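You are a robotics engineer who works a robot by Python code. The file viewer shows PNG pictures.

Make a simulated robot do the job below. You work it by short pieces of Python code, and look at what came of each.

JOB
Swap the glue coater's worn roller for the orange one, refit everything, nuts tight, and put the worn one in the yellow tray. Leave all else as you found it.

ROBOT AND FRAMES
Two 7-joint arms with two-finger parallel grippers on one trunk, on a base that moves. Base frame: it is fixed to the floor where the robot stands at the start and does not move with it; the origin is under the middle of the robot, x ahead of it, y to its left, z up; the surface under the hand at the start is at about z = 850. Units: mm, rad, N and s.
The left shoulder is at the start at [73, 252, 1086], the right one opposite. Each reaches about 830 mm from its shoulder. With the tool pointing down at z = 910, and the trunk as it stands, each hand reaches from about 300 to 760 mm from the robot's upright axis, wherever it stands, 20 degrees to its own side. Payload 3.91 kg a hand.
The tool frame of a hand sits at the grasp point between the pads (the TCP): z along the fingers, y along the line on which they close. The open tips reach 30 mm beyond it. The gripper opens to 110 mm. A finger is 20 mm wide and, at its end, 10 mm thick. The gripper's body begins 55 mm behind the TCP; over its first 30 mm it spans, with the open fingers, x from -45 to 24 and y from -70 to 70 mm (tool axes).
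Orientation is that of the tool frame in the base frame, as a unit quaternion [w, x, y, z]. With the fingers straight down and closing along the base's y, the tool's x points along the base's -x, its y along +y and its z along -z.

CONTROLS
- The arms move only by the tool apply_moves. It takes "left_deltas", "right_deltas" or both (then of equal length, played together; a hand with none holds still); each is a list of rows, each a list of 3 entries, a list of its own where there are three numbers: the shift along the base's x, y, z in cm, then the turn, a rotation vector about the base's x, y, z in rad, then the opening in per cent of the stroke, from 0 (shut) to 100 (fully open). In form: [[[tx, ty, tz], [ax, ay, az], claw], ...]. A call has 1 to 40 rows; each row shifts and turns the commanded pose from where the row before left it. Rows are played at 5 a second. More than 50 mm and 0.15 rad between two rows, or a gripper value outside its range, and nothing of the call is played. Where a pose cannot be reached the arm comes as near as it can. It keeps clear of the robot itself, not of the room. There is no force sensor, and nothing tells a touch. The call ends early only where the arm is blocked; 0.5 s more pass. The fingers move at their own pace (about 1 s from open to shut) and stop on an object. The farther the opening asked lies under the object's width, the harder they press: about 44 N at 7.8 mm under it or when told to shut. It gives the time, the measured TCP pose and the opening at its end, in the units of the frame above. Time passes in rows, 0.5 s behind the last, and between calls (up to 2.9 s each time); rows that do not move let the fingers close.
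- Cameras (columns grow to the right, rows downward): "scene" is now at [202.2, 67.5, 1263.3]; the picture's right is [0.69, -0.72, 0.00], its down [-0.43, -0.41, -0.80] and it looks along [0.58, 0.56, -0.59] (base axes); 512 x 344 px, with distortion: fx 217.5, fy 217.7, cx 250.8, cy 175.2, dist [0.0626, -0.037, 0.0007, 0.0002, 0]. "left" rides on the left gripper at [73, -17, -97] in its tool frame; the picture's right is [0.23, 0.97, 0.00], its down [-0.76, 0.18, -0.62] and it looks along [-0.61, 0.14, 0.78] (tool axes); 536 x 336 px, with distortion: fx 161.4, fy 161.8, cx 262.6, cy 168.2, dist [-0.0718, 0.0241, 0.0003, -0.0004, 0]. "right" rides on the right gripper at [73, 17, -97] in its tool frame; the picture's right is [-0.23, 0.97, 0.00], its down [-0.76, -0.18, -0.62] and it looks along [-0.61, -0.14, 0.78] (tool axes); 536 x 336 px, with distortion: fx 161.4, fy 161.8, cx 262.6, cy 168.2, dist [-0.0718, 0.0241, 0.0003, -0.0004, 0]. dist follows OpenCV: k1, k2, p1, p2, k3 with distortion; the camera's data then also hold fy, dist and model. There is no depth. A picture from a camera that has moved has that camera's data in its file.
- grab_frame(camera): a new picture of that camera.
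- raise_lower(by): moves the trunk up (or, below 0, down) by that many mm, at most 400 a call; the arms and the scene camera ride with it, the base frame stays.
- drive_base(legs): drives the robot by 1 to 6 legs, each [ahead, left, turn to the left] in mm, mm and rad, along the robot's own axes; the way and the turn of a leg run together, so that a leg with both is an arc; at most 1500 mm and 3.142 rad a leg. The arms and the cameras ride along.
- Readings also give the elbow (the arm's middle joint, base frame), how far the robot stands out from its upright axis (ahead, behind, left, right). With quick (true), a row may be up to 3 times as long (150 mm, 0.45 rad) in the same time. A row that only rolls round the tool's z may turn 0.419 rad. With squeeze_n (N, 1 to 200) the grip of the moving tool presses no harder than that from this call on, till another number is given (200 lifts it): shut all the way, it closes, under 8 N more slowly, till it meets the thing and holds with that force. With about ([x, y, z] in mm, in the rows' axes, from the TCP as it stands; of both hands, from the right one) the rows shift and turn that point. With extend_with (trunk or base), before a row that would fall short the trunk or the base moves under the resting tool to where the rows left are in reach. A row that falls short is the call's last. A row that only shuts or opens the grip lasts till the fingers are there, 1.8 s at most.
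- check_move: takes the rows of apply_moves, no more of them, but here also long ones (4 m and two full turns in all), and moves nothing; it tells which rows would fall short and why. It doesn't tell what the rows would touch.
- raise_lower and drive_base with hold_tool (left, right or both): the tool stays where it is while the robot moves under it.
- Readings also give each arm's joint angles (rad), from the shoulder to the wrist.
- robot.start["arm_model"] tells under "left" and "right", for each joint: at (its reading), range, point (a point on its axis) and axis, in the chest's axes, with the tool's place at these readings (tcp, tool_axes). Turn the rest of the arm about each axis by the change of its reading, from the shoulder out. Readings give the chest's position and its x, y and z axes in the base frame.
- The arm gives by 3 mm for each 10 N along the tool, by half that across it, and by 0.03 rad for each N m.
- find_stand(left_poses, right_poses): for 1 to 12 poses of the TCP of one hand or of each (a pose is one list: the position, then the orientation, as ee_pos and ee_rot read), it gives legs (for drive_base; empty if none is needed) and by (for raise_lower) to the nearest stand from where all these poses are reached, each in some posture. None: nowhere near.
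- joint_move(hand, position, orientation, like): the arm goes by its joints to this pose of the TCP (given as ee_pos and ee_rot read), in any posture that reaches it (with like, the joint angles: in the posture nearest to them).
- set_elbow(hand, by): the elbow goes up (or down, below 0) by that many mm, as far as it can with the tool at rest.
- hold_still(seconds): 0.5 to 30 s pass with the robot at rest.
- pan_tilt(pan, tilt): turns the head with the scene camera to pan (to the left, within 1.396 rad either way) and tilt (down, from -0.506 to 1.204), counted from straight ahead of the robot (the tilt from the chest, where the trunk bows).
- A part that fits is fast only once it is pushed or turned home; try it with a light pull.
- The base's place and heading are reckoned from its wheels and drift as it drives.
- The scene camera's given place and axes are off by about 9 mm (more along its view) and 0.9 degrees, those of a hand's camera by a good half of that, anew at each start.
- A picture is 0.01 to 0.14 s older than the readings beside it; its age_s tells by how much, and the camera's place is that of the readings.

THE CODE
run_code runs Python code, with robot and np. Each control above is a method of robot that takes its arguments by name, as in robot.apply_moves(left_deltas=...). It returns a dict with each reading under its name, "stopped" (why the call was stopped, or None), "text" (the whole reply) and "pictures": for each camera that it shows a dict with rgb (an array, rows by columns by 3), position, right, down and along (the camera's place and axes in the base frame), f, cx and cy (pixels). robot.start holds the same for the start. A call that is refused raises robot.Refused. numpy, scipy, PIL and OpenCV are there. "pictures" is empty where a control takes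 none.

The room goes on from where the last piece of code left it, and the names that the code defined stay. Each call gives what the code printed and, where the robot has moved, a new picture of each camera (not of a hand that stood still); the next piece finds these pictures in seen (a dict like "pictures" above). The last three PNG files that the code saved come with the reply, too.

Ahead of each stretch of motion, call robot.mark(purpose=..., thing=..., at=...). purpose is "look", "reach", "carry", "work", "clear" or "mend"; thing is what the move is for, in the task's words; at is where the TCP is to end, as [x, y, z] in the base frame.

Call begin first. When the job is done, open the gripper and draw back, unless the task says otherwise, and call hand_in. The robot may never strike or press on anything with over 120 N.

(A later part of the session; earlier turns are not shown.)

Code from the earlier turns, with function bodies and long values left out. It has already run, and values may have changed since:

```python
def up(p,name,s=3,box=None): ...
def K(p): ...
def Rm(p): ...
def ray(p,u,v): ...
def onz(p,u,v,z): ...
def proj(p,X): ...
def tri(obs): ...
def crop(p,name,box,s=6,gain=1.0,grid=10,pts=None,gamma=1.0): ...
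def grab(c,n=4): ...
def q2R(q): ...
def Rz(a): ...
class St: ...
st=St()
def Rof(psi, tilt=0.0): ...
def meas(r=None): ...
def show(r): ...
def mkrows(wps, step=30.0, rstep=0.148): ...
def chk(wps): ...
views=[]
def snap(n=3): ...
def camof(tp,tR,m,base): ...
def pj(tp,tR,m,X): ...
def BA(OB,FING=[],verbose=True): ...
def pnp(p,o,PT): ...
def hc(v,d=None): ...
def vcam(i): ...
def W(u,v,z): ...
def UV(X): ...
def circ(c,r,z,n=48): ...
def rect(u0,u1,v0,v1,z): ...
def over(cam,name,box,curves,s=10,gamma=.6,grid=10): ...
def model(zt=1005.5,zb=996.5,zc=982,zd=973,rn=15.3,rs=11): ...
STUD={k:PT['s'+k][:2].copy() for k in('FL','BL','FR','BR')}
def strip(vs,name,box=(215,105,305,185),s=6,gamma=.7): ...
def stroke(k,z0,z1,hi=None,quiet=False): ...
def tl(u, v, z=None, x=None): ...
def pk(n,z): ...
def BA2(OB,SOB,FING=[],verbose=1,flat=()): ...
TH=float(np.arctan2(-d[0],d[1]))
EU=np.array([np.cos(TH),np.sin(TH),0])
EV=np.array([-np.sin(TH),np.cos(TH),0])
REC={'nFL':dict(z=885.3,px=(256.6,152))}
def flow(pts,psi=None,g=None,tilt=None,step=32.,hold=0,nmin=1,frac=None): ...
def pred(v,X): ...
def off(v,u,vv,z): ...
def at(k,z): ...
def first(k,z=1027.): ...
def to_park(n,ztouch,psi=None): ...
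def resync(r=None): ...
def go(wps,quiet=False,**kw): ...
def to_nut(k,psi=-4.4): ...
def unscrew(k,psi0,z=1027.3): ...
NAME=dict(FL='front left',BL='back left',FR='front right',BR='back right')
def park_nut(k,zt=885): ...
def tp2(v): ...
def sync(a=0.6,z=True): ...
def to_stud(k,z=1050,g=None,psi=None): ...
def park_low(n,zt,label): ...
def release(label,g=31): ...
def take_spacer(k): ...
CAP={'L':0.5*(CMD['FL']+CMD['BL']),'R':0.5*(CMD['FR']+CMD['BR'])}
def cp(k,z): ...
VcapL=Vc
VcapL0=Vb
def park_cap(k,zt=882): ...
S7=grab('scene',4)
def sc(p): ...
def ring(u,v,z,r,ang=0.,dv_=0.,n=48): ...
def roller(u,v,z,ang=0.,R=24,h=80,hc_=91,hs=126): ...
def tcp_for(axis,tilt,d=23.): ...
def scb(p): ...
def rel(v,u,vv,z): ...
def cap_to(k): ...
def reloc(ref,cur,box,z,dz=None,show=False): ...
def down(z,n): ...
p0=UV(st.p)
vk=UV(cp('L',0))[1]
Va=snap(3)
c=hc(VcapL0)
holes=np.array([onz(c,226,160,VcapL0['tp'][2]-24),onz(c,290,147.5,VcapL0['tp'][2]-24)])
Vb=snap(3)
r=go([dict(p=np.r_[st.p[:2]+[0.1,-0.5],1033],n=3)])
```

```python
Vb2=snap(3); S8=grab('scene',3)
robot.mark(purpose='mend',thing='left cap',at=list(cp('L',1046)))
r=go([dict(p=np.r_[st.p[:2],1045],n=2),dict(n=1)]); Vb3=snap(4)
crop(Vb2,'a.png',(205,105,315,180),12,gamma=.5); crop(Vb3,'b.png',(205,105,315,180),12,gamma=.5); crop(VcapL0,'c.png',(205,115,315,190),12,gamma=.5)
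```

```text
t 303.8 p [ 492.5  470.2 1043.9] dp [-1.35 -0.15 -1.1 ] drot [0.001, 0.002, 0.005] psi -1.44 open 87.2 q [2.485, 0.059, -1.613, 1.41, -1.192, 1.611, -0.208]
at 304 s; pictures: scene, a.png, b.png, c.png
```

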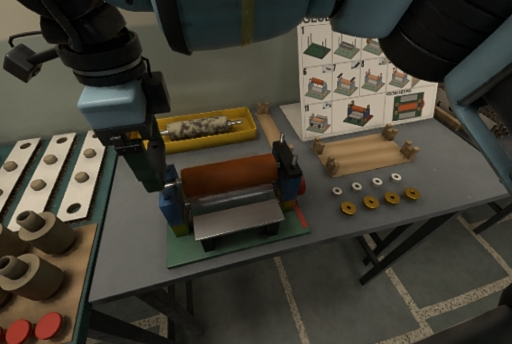

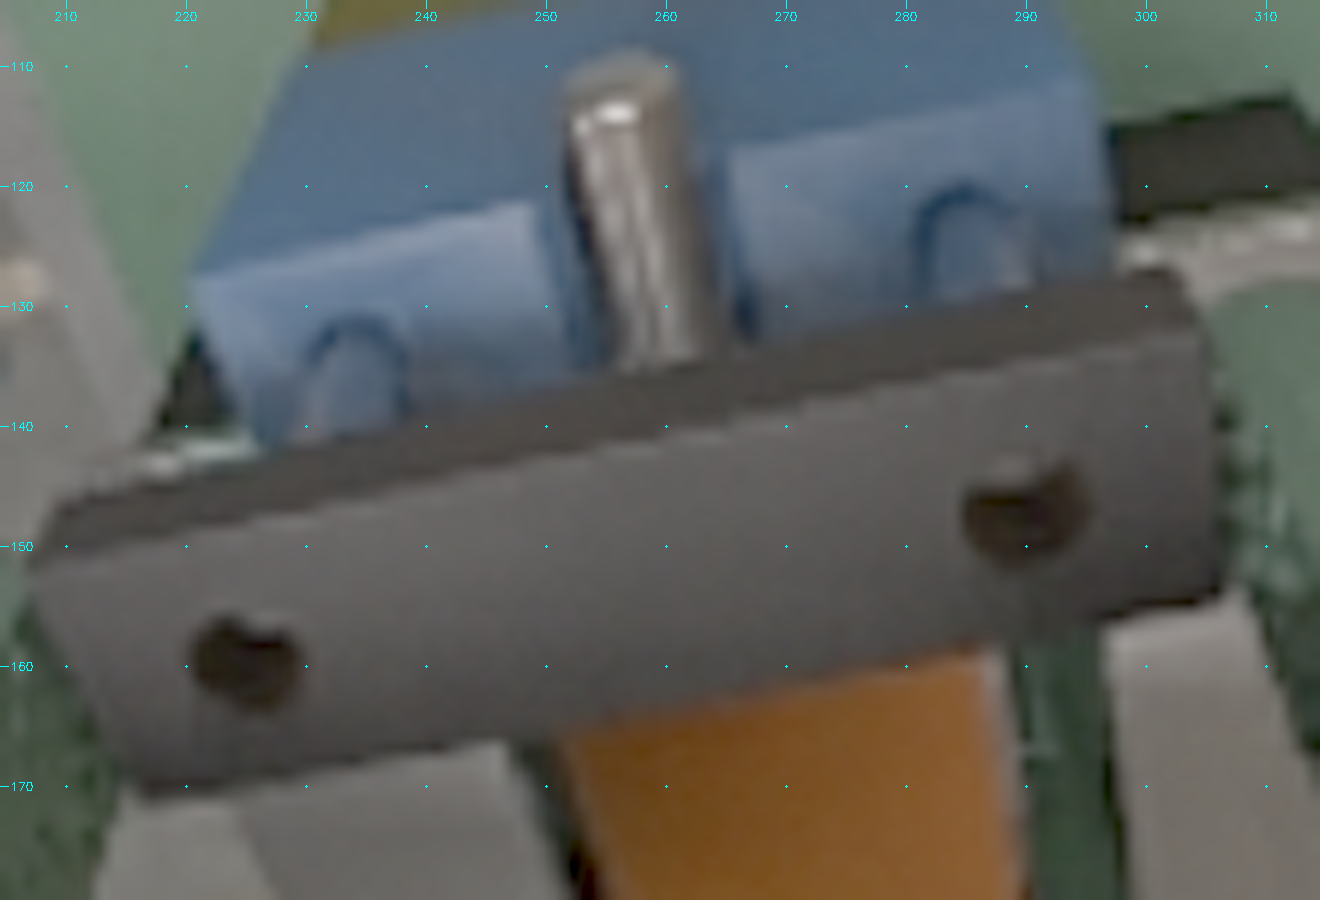

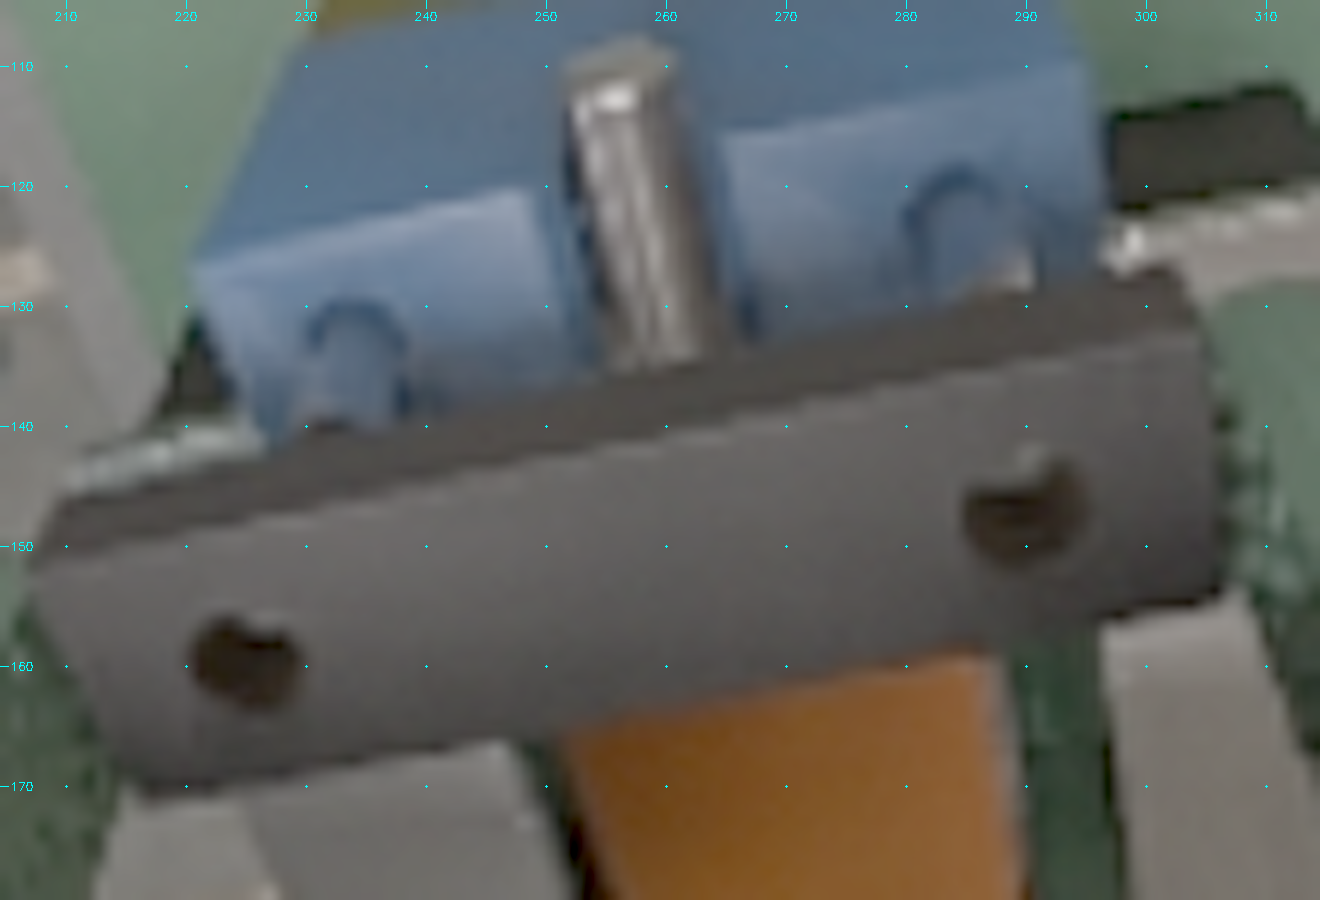

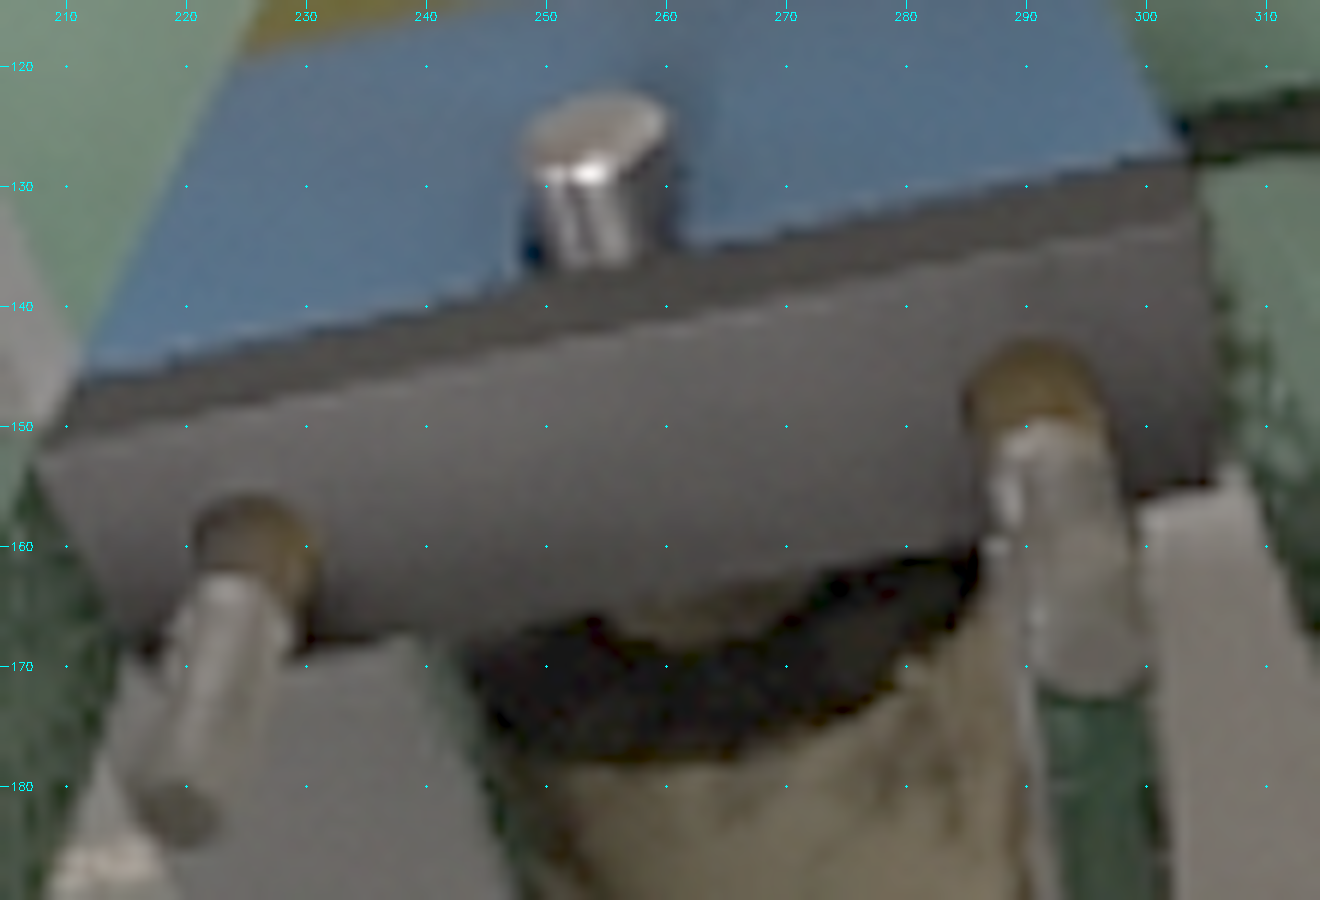

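```python
for D in (41,42,43):
    b=np.array([tl(220.5,126.6,z=33+D),tl(295.3,109.5,z=33+D)]); s=np.array([tl(210.7,146.5,z=33),tl(303,127.3,z=33)]); c=np.array([tl(209.7,146.3,z=33),tl(302,126.8,z=33)])
    print(D,'block',b.round(1).tolist(),'seated',s.round(1).tolist(),'cap',c.round(1).tolist(),'world move',(Vb3['tR']@np.r_[(b.mean(0)-c.mean(0))[:2],0]).round(2))
for v in (Vb,Vb2,Vb3): print(reloc(VcapL,v,(222,114,252,128),969.5),reloc(VcapL,v,(264,106,297,120),969.5),reloc(VcapL0,v,(246,120,264,134),960),v['tp'],tp2(v))
print(VcapL['tp'],tp2(VcapL),VcapL0['tp'],tp2(VcapL0))
```

```text
41 block [[11.5, -40.7, 74.0], [11.7, 43.6, 74.0]] seated [[10.6, -41.9, 33.0], [10.3, 43.3, 33.0]] cap [[11.0, -42.8, 33.0], [10.9, 42.5, 33.0]] world move [ 1.49  0.81 -0.  ]
42 block [[11.1, -41.1, 75.0], [11.3, 43.7, 75.0]] seated [[10.6, -41.9, 33.0], [10.3, 43.3, 33.0]] cap [[11.0, -42.8, 33.0], [10.9, 42.5, 33.0]] world move [ 1.42  0.42 -0.  ]
43 block [[10.7, -41.4, 76.0], [10.9, 43.8, 76.0]] seated [[10.6, -41.9, 33.0], [10.3, 43.3, 33.0]] cap [[11.0, -42.8, 33.0], [10.9, 42.5, 33.0]] world move [ 1.35  0.03 -0.  ]
(array([0.6, 0.5]), np.float32(0.98333263)) (array([0.6, 0.3]), np.float32(0.94207895)) (array([-0.5,  1.5]), np.float32(0.8342575)) [ 492.9  470.4 1043.8] [ 492.99  471.01 1044.91]
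(array([0.4, 0.5]), np.float32(0.98280376)) (array([0.4, 0.3]), np.float32(0.94503886)) (array([-0.7,  1.3]), np.float32(0.8353566)) [ 492.9  470.2 1043.8] [ 493.95  470.6  1043.57]
(array([ 0.4, -0.9]), np.float32(0.9852346)) (array([ 1.2, -1.1]), np.float32(0.9607159)) (array([-0.5,  0.1]), np.float32(0.86601466)) [ 492.5  470.2 1043.9] [ 493.49  470.31 1047.31]
[ 493.3  469.7 1053.1] [ 493.22  470.63 1053.52] [ 494.6  470.1 1002.6] [ 494.12  468.83 1004.62]
at 304 s; pictures: none, as the robot has not moved
```

```python
r=go([dict(p=st.p+[1.4,0.1,0],n=1),dict(n=1)]); Vc=snap(3)
print(reloc(VcapL,Vc,(222,114,252,128),969.5),reloc(VcapL,Vc,(264,106,297,120),969.5),tp2(Vc))
r=down(1038,3); Vd=snap(3); print(tp2(Vd))
strip([Vc,Vd],'a.png',(205,105,315,180),7,gamma=.5)
```

```text
t 304.2 p [ 496.6  470.4 1046.9] dp [ 1.35 -0.05  1.9 ] drot [0.001, 0.002, 0.005] psi -1.44 open 87.2 q [2.484, 0.058, -1.614, 1.403, -1.194, 1.613, -0.213] 
(array([3.1, 0.3]), np.float32(0.985123)) (array([2.7, 0.1]), np.float32(0.9624154)) [ 495.39  471.11 1046.81]
t 305.1 p [ 495.2  469.5 1038.6] dp [-0.05 -0.95  0.6 ] drot [-0.003, -0.0, -0.0] psi -1.44 open 87.2 q [2.475, 0.056, -1.621, 1.408, -1.201, 1.604, -0.208] 
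[ 496.44  470.65 1039.41]
at 305 s; pictures: scene, right, a.png
```

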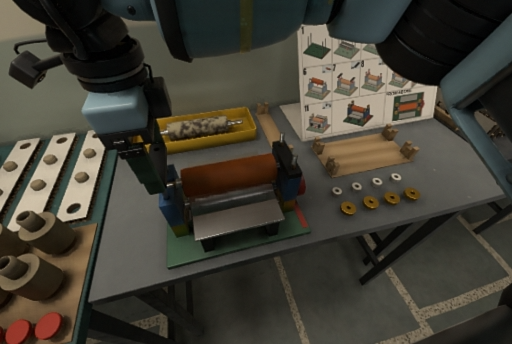

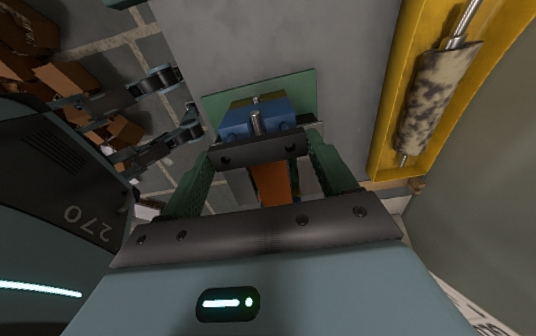

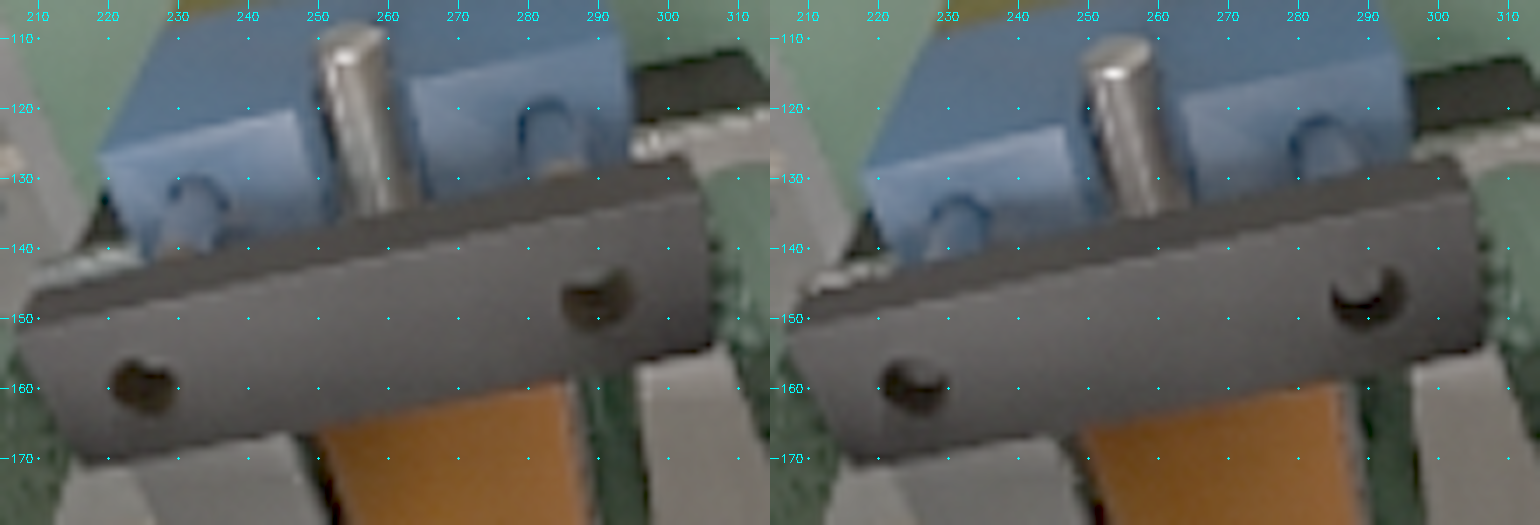

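```python
robot.mark(purpose='carry',thing='left cap',at=list(cp('L',1002)))
xy=st.p[:2]+[-0.6,0]
r=go([dict(p=np.r_[xy,1008],n=4),dict(p=np.r_[xy,999],n=3),dict(n=1)]); Vb=snap(2)
strip([VcapL0,Vb],'a.png',(200,100,320,185),7)
```

```text
t 306.9 p [ 495.2  467.8 1003. ] dp [ 0.55 -2.65  4.  ] drot [0.0, -0.003, -0.0] psi -1.44 open 87.2 q [2.421, 0.066, -1.656, 1.461, -1.251, 1.545, -0.178]
at 307 s; pictures: scene, right, a.png
```

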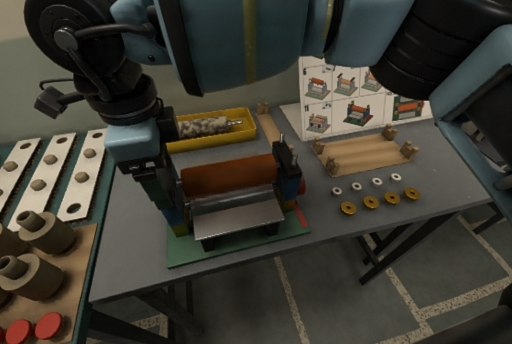

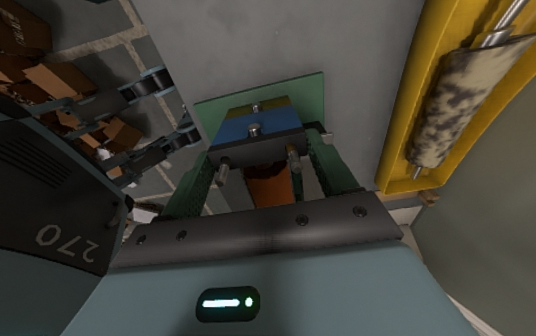

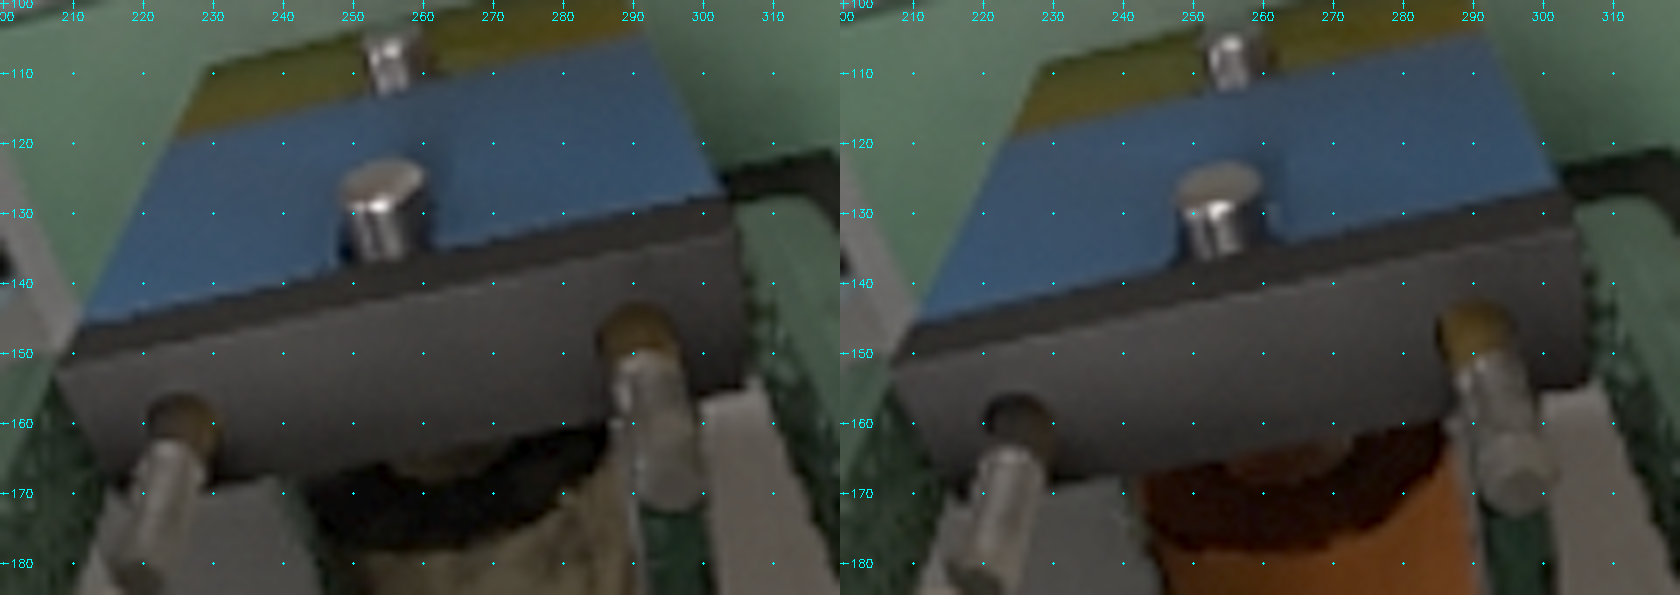

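```python
robot.mark(purpose='clear',thing='left cap',at=list(cp('L',1050)))
r=go([dict(p=np.r_[st.p[:2],1002],n=1),dict(g=92,n=1)])
st.p+=np.array([0.2,-0.7,0.6])
def fetch(n,z,label,g,first=None):
    robot.mark(purpose='reach',thing=label,at=list(pk(n,z)))
    a=UV(st.p); b=UV(pk(n,0)); pts=[W(a[0],a[1],1050)]
    if a[1]>0: pts+=[W(a[0],a[1]-45,1068),W(a[0]*.5+b[0]*.5,-100,1070)]
    else: pts+=[W(a[0],a[1]-30,1064)]
    pts+=[W(b[0],-205,1040),W(b[0],b[1]+3,950),pk(n,z+28)]
    go(flow(pts,psi=TH,g=g,step=34,hold=max(1,1048-st.p[2]))+[dict(p=pk(n,z+10),n=2),dict(p=pk(n,z),n=2),dict(n=1)])
    return snap(3)
Va=fetch('sFR',883.5,'front right spacer',31)
SEAT={}; LIFT={}
for k in STUD:
    SEAT[k]=[v for v in views if np.linalg.norm(v['tp'][:2]-STUD[k])<4 and 1011<v['tp'][2]<1017][0]
    LIFT[k]=[v for v in views if np.linalg.norm(v['tp'][:2]-STUD[k])<4 and 1049<v['tp'][2]<1056 and v['open']<20][0]
    print(k,SEAT[k]['tp'],tp2(SEAT[k]),LIFT[k]['tp'],tp2(LIFT[k]))
print(tp2(Va),REC['sFR']['p'],tp2(REC['sFR']['v']))
strip([SEAT['FR'],REC['sFR']['v'],Va],'a.png',(235,125,280,175),11,gamma=.5)
```

```text
t 307.6 p [ 495.   469.7 1001.6] dp [ 0.35 -0.75 -0.4 ] drot [0.001, 0.002, -0.0] psi -1.44 open 101.0 q [2.421, 0.065, -1.656, 1.459, -1.251, 1.545, -0.178] 
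t 312.0 p [518.3 134.9 883.4] dp [-1.57  0.06 -0.1 ] drot [0.002, -0.004, -0.005] psi 0.13 open 34.3 q [2.082, 1.054, -1.602, 2.056, -1.604, 1.529, -2.121] 
FL [ 466.4  467.2 1013.4] [ 466.29  467.5  1016.05] [ 465.5  466.8 1051.1] [ 465.71  466.35 1053.45]
BL [ 524.9  472.7 1013.2] [ 525.09  473.71 1013.8 ] [ 525.3  473.4 1052.2] [ 524.4   473.56 1053.2 ]
FR [ 493.8  256.5 1012.9] [ 492.38  256.91 1013.78] [ 492.7  257.8 1051.9] [ 491.79  259.75 1052.58]
BR [ 551.5  264.4 1015.2] [ 550.39  266.1  1015.05] [ 551.2  265.2 1053.5] [ 549.78  266.09 1053.73]
[519.02 134.68 884.87] [519.8 133.5 883.9] [520.08 134.29 883.33]
at 312 s; pictures: scene, right, a.png
```

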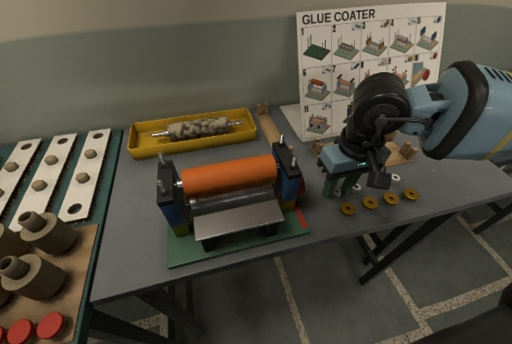

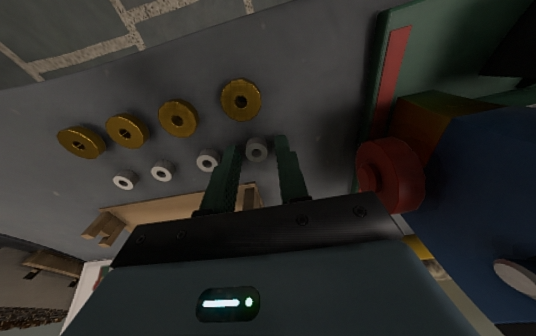

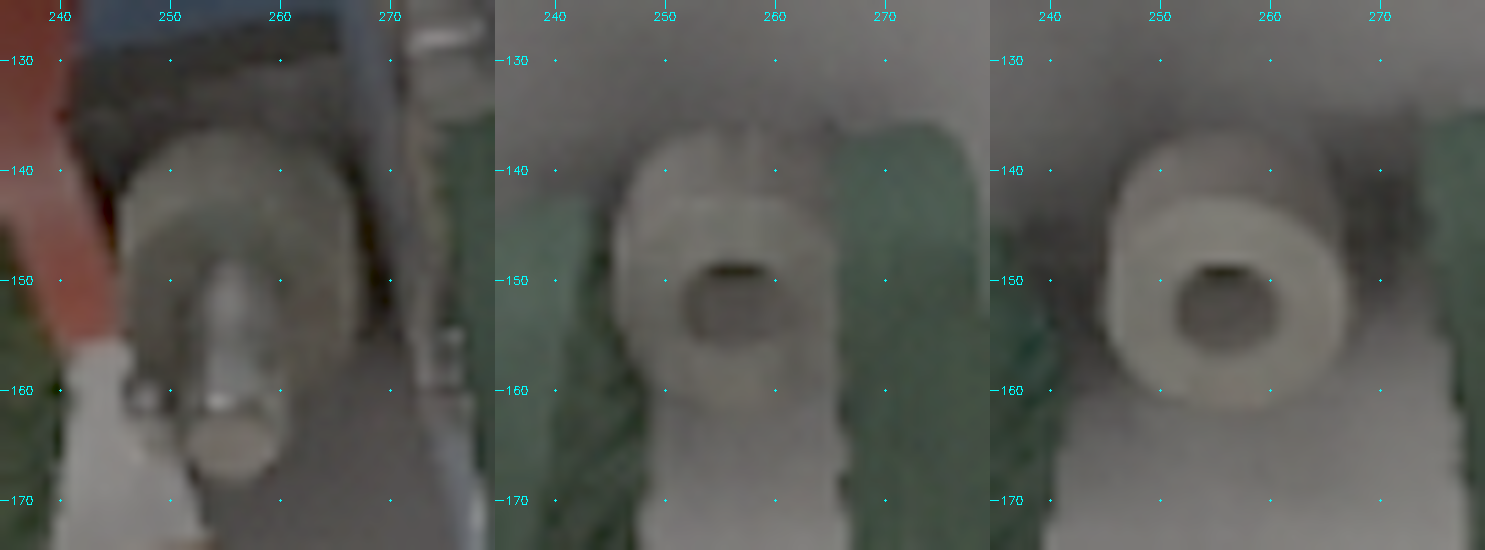

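```python
st.R=Rz(-0.003)@st.R
def bring(k,zh,label,g,psi=None,zend=None):
    go([dict(g=g,n=1)])
    robot.mark(purpose='carry',thing=label,at=list(at(k,zend or 1014)))
    u,v,_=UV(at(k,0)); p0=UV(st.p)
    pts=[W(p0[0],p0[1],945),W(p0[0]*.7+u*.3,min(p0[1]+60,-205),1040)]
    if v>0: pts+=[W(u,-100,zh+24),W(u,v-40,zh+22)]
    else: pts+=[W(u,v-35,zh+22)]
    pts+=[at(k,zh+10)]
    go(flow(pts,step=34,psi=psi,hold=60)+[dict(p=at(k,zh),n=3),dict(n=1)]); return snap(3)
def studline(k,v,r=3.4): 
    c=STUD[k]; return [circ(c,4.5,979),circ(c,r,990),circ(c,3,1007.5)]
def hover_report(k,v):
    ref=LIFT[k]; box=(243,116,268,135) if k[0]=='F' else (243,112,268,135)
    print('vs lifted',reloc(ref,v,box,978),'lifted-stud',0.5*(ref['tp']+tp2(ref))[:2]-STUD[k],'now-stud',0.5*(v['tp']+tp2(v))-at(k,0))
Vh=bring('FR',1048,'front right spacer',8); hover_report('FR',Vh)
strip([LIFT['FR'],Vh],'a.png',(235,108,285,190),10,gamma=.5)
```

```text
t 312.7 p [518.5 134.9 883.5] dp [-1.37  0.06  0.  ] drot [0.004, 0.0, 0.005] psi 0.13 open 18.7 q [2.08, 1.052, -1.602, 2.053, -1.6, 1.529, -2.131] 
t 315.4 p [ 491.5  258.5 1048. ] dp [-0.32  0.46  0.  ] drot [0.004, 0.0, 0.005] psi 0.13 open 18.7 q [2.396, 0.682, -1.464, 1.937, -1.246, 1.752, -1.833] 
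vs lifted (array([-0.2,  0.1]), np.float32(0.8779123)) lifted-stud [0.43 0.74] now-stud [  -0.17    1.61 1048.83]
at 315 s; pictures: scene, right, a.png
```

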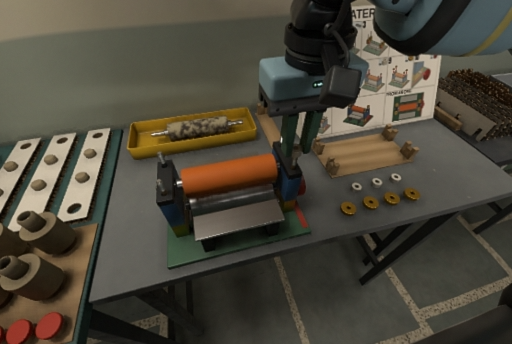

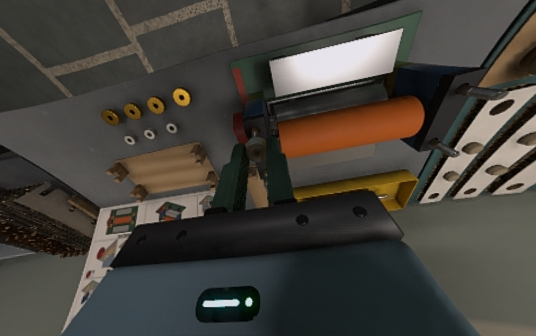

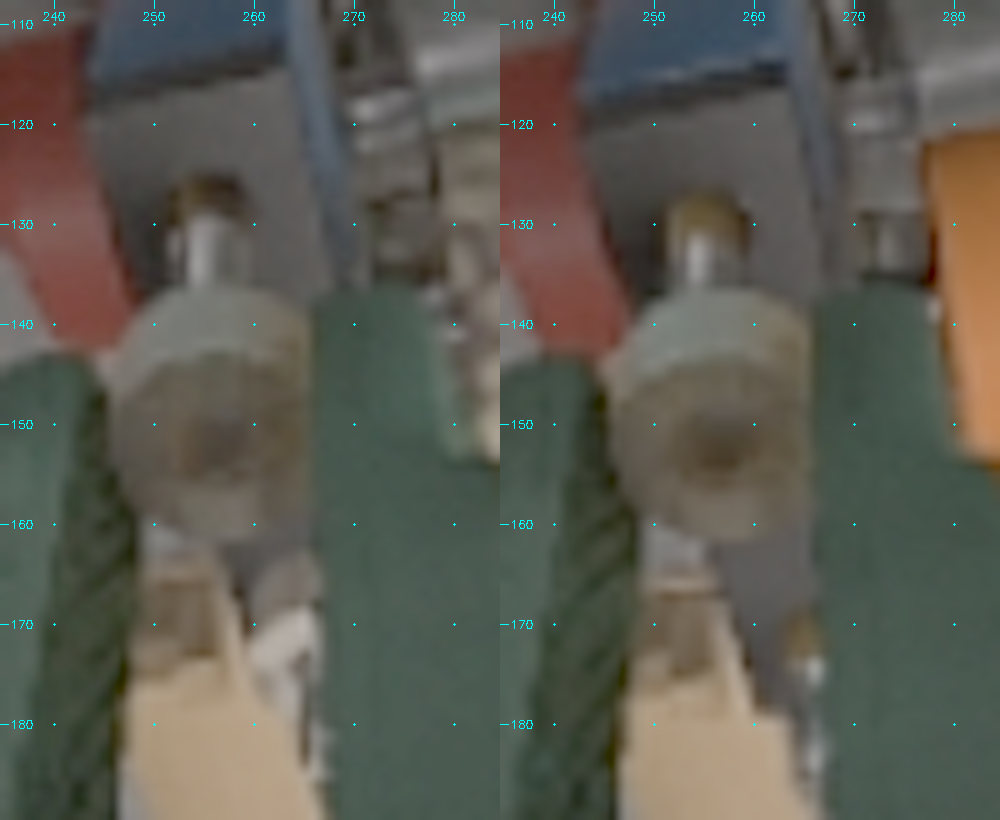

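```python
def offs(v,base,hole,zc=978.5,zh=24.3):
    z=0.5*(v['tp']+tp2(v))[2]
    b=tl(*base,z=z-zc); h=tl(*hole,z=zh); print('foot',b,'part',h)
    # stud is vertical in the world
    B=v['tR']@b; H=v['tR']@h; d=(B-H)[:2]; print('move (world)',d,'(u,v)',d@EU[:2],d@EV[:2]); return d
d=offs(Vh,(255.3,130.5),(256.3,152.4))
for k in STUD: 
    v=SEAT[k]; print(k,pred(v,[at(k,1007.5)]))
```

```text
foot [-0.59 -3.13 70.33] part [-0.08 -0.54 24.3 ]
move (world) [ 0.84 -2.32] (u,v) 0.5333986084636693 -2.409232090490973
FL [[253.13 164.09]]
BL [[255.65 164.24]]
FR [[257.9  163.18]]
BR [[257.45 163.25]]
at 315 s; pictures: none, as the robot has not moved
```

```python
def seek(xy,zc,amp=1.1,axis=None,deep=5.5):
    e=(st.R[:,0] if axis is None else axis)[:2]; P=lambda a,z:np.r_[xy+a*e,z]
    r=go([dict(p=P(-amp,zc+1.5),n=1),dict(p=P(-amp,zc-1.5),n=1),dict(p=P(-amp/3,zc-2.5),n=1),dict(p=P(amp/3,zc-3),n=1),dict(p=P(amp*1.3,zc-3),n=1),dict(p=P(amp*1.3,zc-3.3),n=1),dict(p=P(0,zc-deep),n=2),dict(n=1)])
    v=snap(3); dz=0.5*(v['tp']+tp2(v))[2]-st.p[2]; print('dz',dz); return v,dz
v,dz=seek(st.p[:2]+[0.5,-2.0],1043.3)
strip([Vh,v],'a.png',(235,108,285,170),10,gamma=.5)
```

```text
t 317.4 p [ 492.3  256.9 1036.5] dp [-0.02  0.86 -1.3 ] drot [0.004, 0.002, 0.005] psi 0.13 open 18.7 q [2.375, 0.695, -1.471, 1.958, -1.269, 1.737, -1.831] 
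dz -0.9976093905236212
at 317 s; pictures: scene, right, a.png
```

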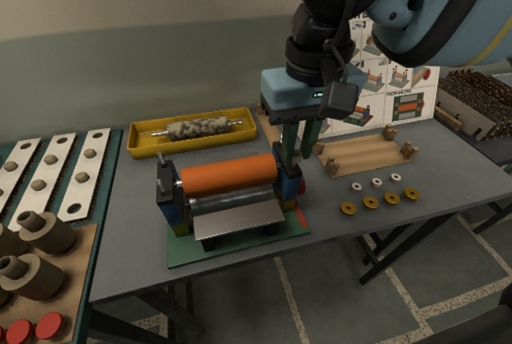

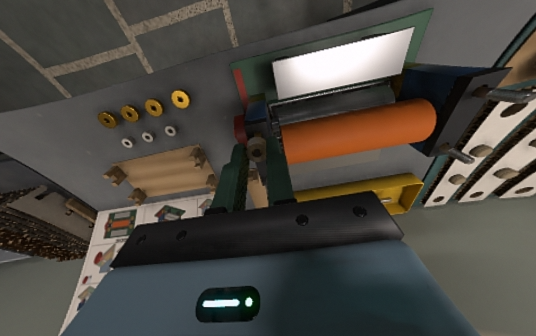

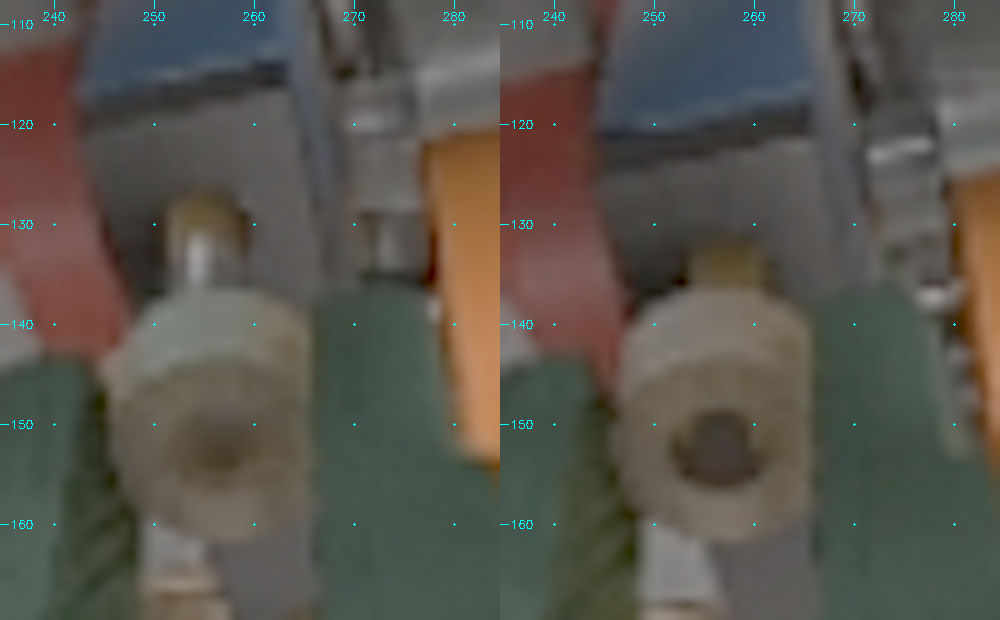

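```python
def seat_spacer(k):
    xy=st.p[:2]; go([dict(p=np.r_[xy,1018],n=3),dict(p=np.r_[xy,1012],n=2),dict(n=1)]); v=snap(2); GOT[k]=(st.p.copy(),0.5*(v['tp']+tp2(v)))
    robot.mark(purpose='clear',thing=NAME[k]+' spacer',at=list(at(k,1050)))
    go([dict(g=31,n=1)]); return v
GOT={}
v=seat_spacer('FR')
Va=fetch('sBR',883.5,'back right spacer',31)
strip([v,REC['sBR']['v'],Va],'a.png',(235,125,280,175),9,gamma=.5)
Vh=bring('BR',1049,'back right spacer',8); hover_report('BR',Vh)
strip([LIFT['BR'],Vh],'b.png',(235,108,285,170),12,gamma=.5)
```

```text
t 318.7 p [ 491.4  256.3 1015. ] dp [-0.92  0.26  3.  ] drot [0.002, 0.0, 0.005] psi 0.13 open 18.7 q [2.334, 0.703, -1.489, 1.983, -1.314, 1.709, -1.826] 
t 319.3 p [ 492.5  256.2 1010.9] dp [ 0.18  0.16 -1.1 ] drot [0.002, 0.002, 0.005] psi 0.13 open 33.6 q [2.33, 0.703, -1.491, 1.986, -1.316, 1.705, -1.824] 
t 322.7 p [526.1  85.9 882.9] dp [-0.21  0.64 -0.6 ] drot [0.002, 0.002, 0.005] psi 0.13 open 33.6 q [2.091, 1.168, -1.618, 2.025, -1.597, 1.522, -2.274] 
t 323.3 p [526.2  85.7 883.1] dp [-0.11  0.44 -0.4 ] drot [0.002, 0.002, 0.005] psi 0.13 open 18.7 q [2.091, 1.168, -1.618, 2.025, -1.597, 1.522, -2.274] 
t 326.2 p [ 553.   266.1 1049.5] dp [1.74 0.79 0.5 ] drot [0.002, 0.002, 0.005] psi 0.13 open 18.7 q [2.409, 0.609, -1.543, 1.7, -1.29, 1.738, -2.012] 
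vs lifted (array([ 2.6, -0.1]), np.float32(0.9438155)) lifted-stud [-0.77  0.34] now-stud [   2.2     0.94 1049.31]
at 326 s; pictures: scene, right, a.png, b.png
```

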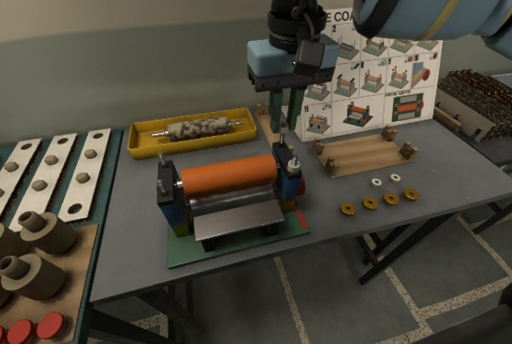

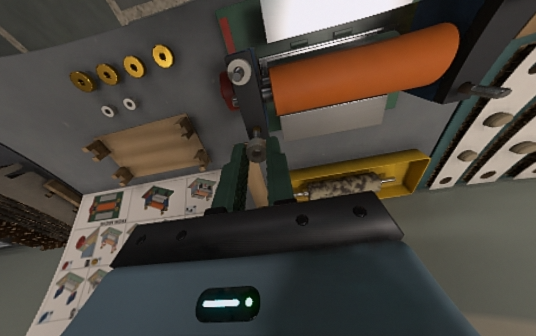

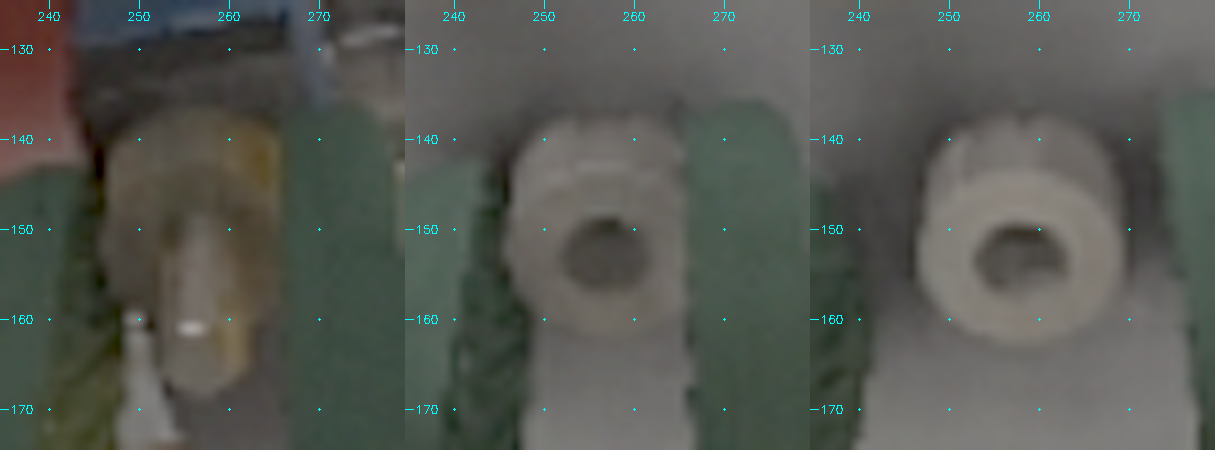

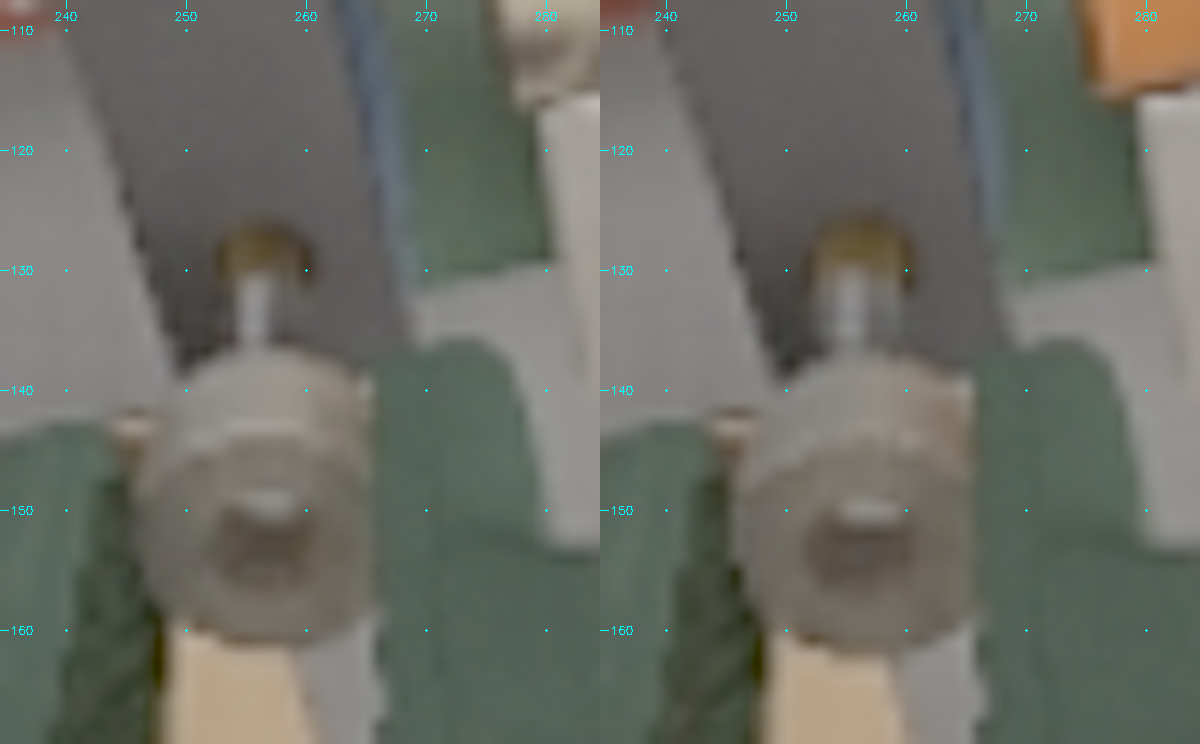

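```python
d=offs(Vh,(256.3,128.9),(256.3,153.1),zh=23.7)
d=0.75*d+0.25*np.array([-2.2,-0.9])
v,dz=seek(st.p[:2]+d,1044)
strip([Vh,v],'a.png',(235,108,285,170),8,gamma=.5)
if dz<2.2:
    v=seat_spacer('BR')
    Va=fetch('sFL',883.5,'front left spacer',31)
    strip([v,REC['sFL']['v'],Va],'b.png',(235,125,280,175),9,gamma=.5)
    Vh=bring('FL',1049,'front left spacer',8); hover_report('FL',Vh)
    strip([LIFT['FL'],Vh],'c.png',(235,108,285,170),12,gamma=.5)
```

```text
foot [ 0.81 -1.64 70.81] part [-0.42 -0.61 23.7 ]
move (world) [-1.18 -1.1 ] (u,v) -1.3064552466772021 -0.9349782080828344
t 328.3 p [ 550.5  264.4 1038.8] dp [0.67 0.14 0.3 ] drot [0.002, -0.006, 0.003] psi 0.13 open 18.7 q [2.393, 0.621, -1.546, 1.73, -1.307, 1.719, -1.997] 
dz 0.3106720513410437
t 329.6 p [ 550.1  264.7 1023.6] dp [ 0.27  0.44 11.6 ] drot [0.005, -0.016, 0.005] psi 0.13 open 18.7 q [2.363, 0.632, -1.552, 1.756, -1.342, 1.689, -1.99] 
t 330.3 p [ 548.8  264.4 1011. ] dp [-1.03  0.14 -1.  ] drot [-0.0, 0.006, 0.003] psi 0.13 open 33.9 q [2.346, 0.63, -1.564, 1.761, -1.344, 1.684, -1.986] 
t 334.0 p [532.8  36.1 882.6] dp [ 0.05  0.43 -0.9 ] drot [0.002, 0.004, 0.003] psi 0.13 open 33.9 q [2.159, 1.264, -1.691, 1.974, -1.578, 1.506, -2.419] 
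t 334.8 p [532.9  36.1 882.7] dp [ 0.15  0.43 -0.8 ] drot [0.002, 0.004, 0.003] psi 0.13 open 18.9 q [2.159, 1.264, -1.691, 1.974, -1.578, 1.506, -2.419] 
t 339.3 p [ 465.6  466.3 1048.9] dp [ 0.3  1.5 -0.1] drot [0.002, 0.004, 0.003] psi 0.13 open 18.9 q [2.456, 0.077, -1.552, 1.515, -1.216, 1.635, -1.677] 
vs lifted (array([0.3, 0.3]), np.float32(0.90117013)) lifted-stud [0.3  1.77] now-stud [   0.3     2.56 1049.34]
at 339 s; pictures: scene, right, a.png, b.png, c.png
```

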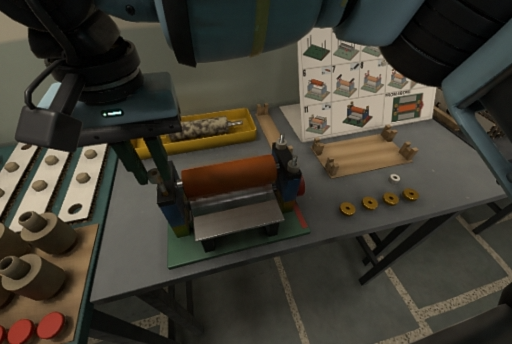

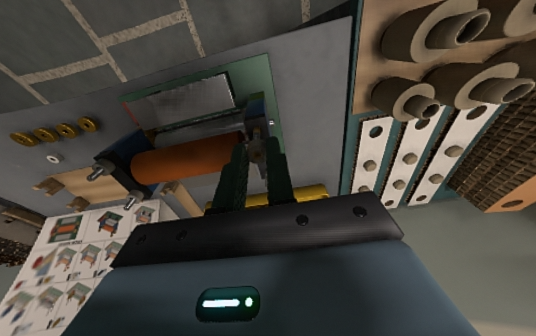

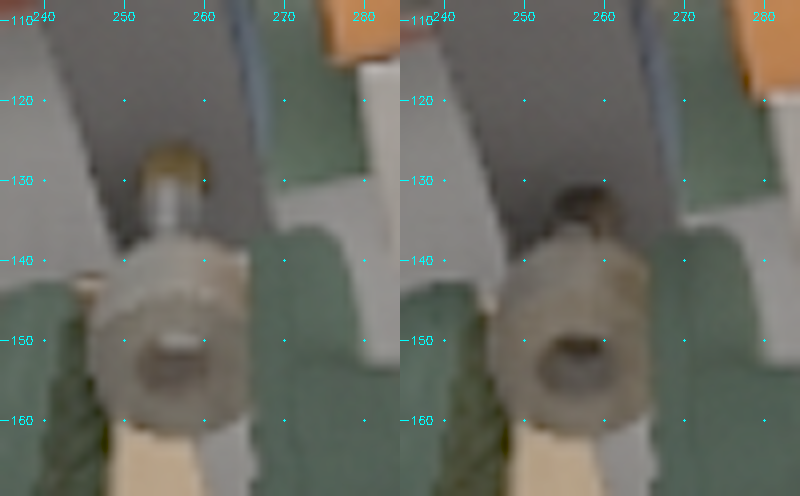

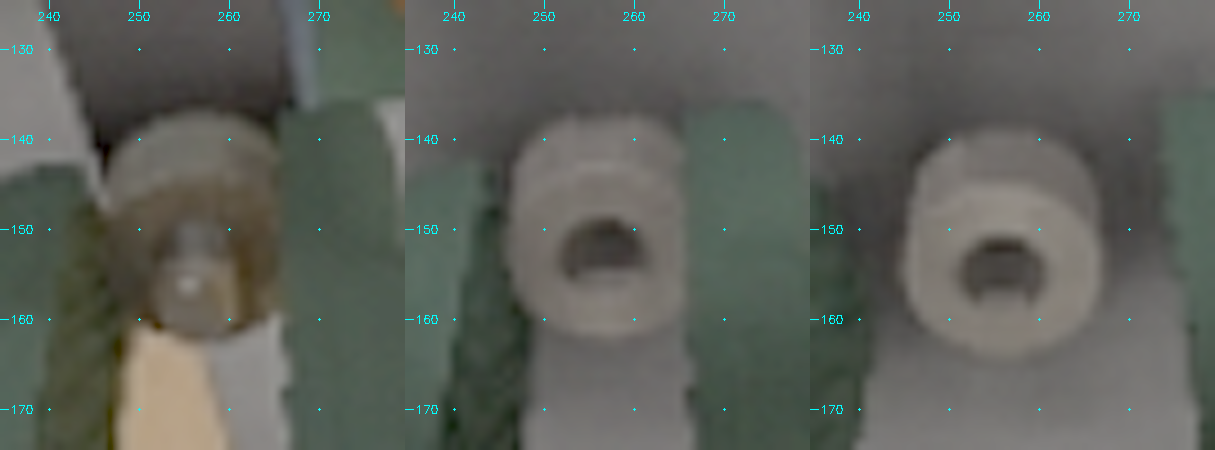

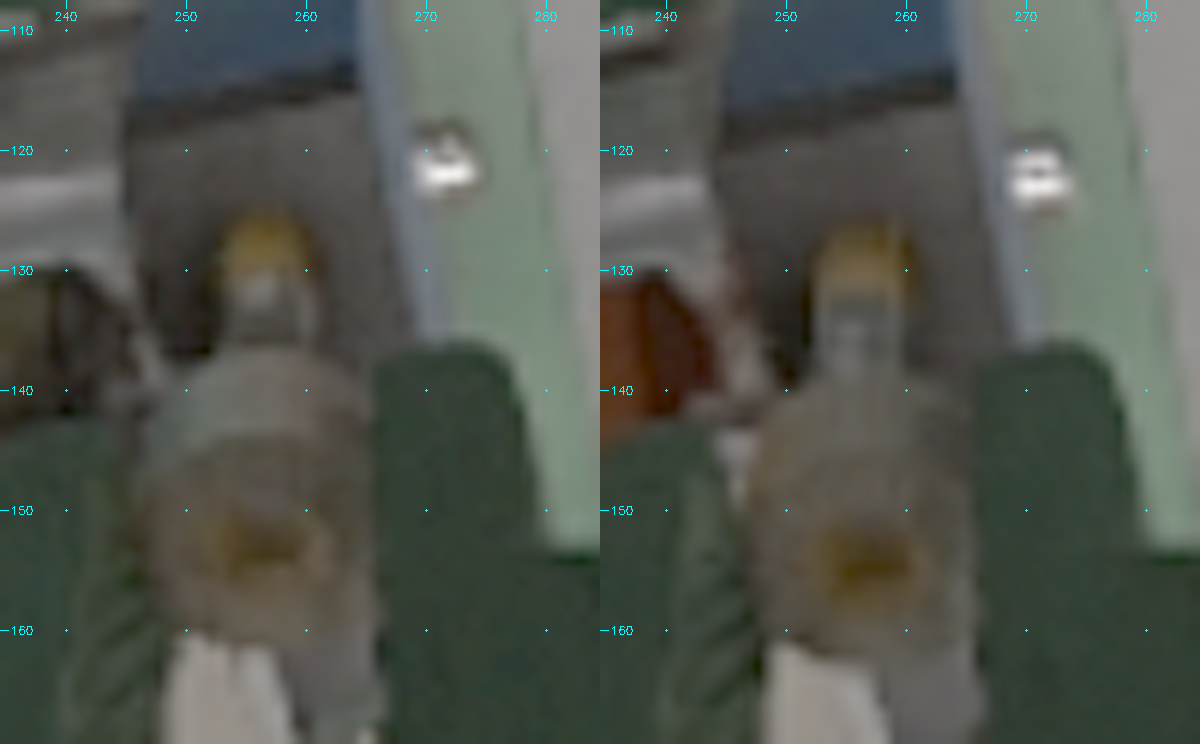

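```python
S8=grab('scene',5)
strip([S7,S8],'a.png',(265,122,310,182),14,gamma=.6)
strip([LIFT['FL'],Vh],'b.png',(80,140,160,220),9,gamma=.5)
over(hc(Vh),'c.png',(80,140,160,220),[circ(STUD['FR'],10,979),circ(STUD['FR'],10,989),circ(STUD['BR'],10,979),circ(STUD['BR'],10,989)],10,gamma=.5)
```

```text
at 339 s; pictures: a.png, b.png, c.png
```

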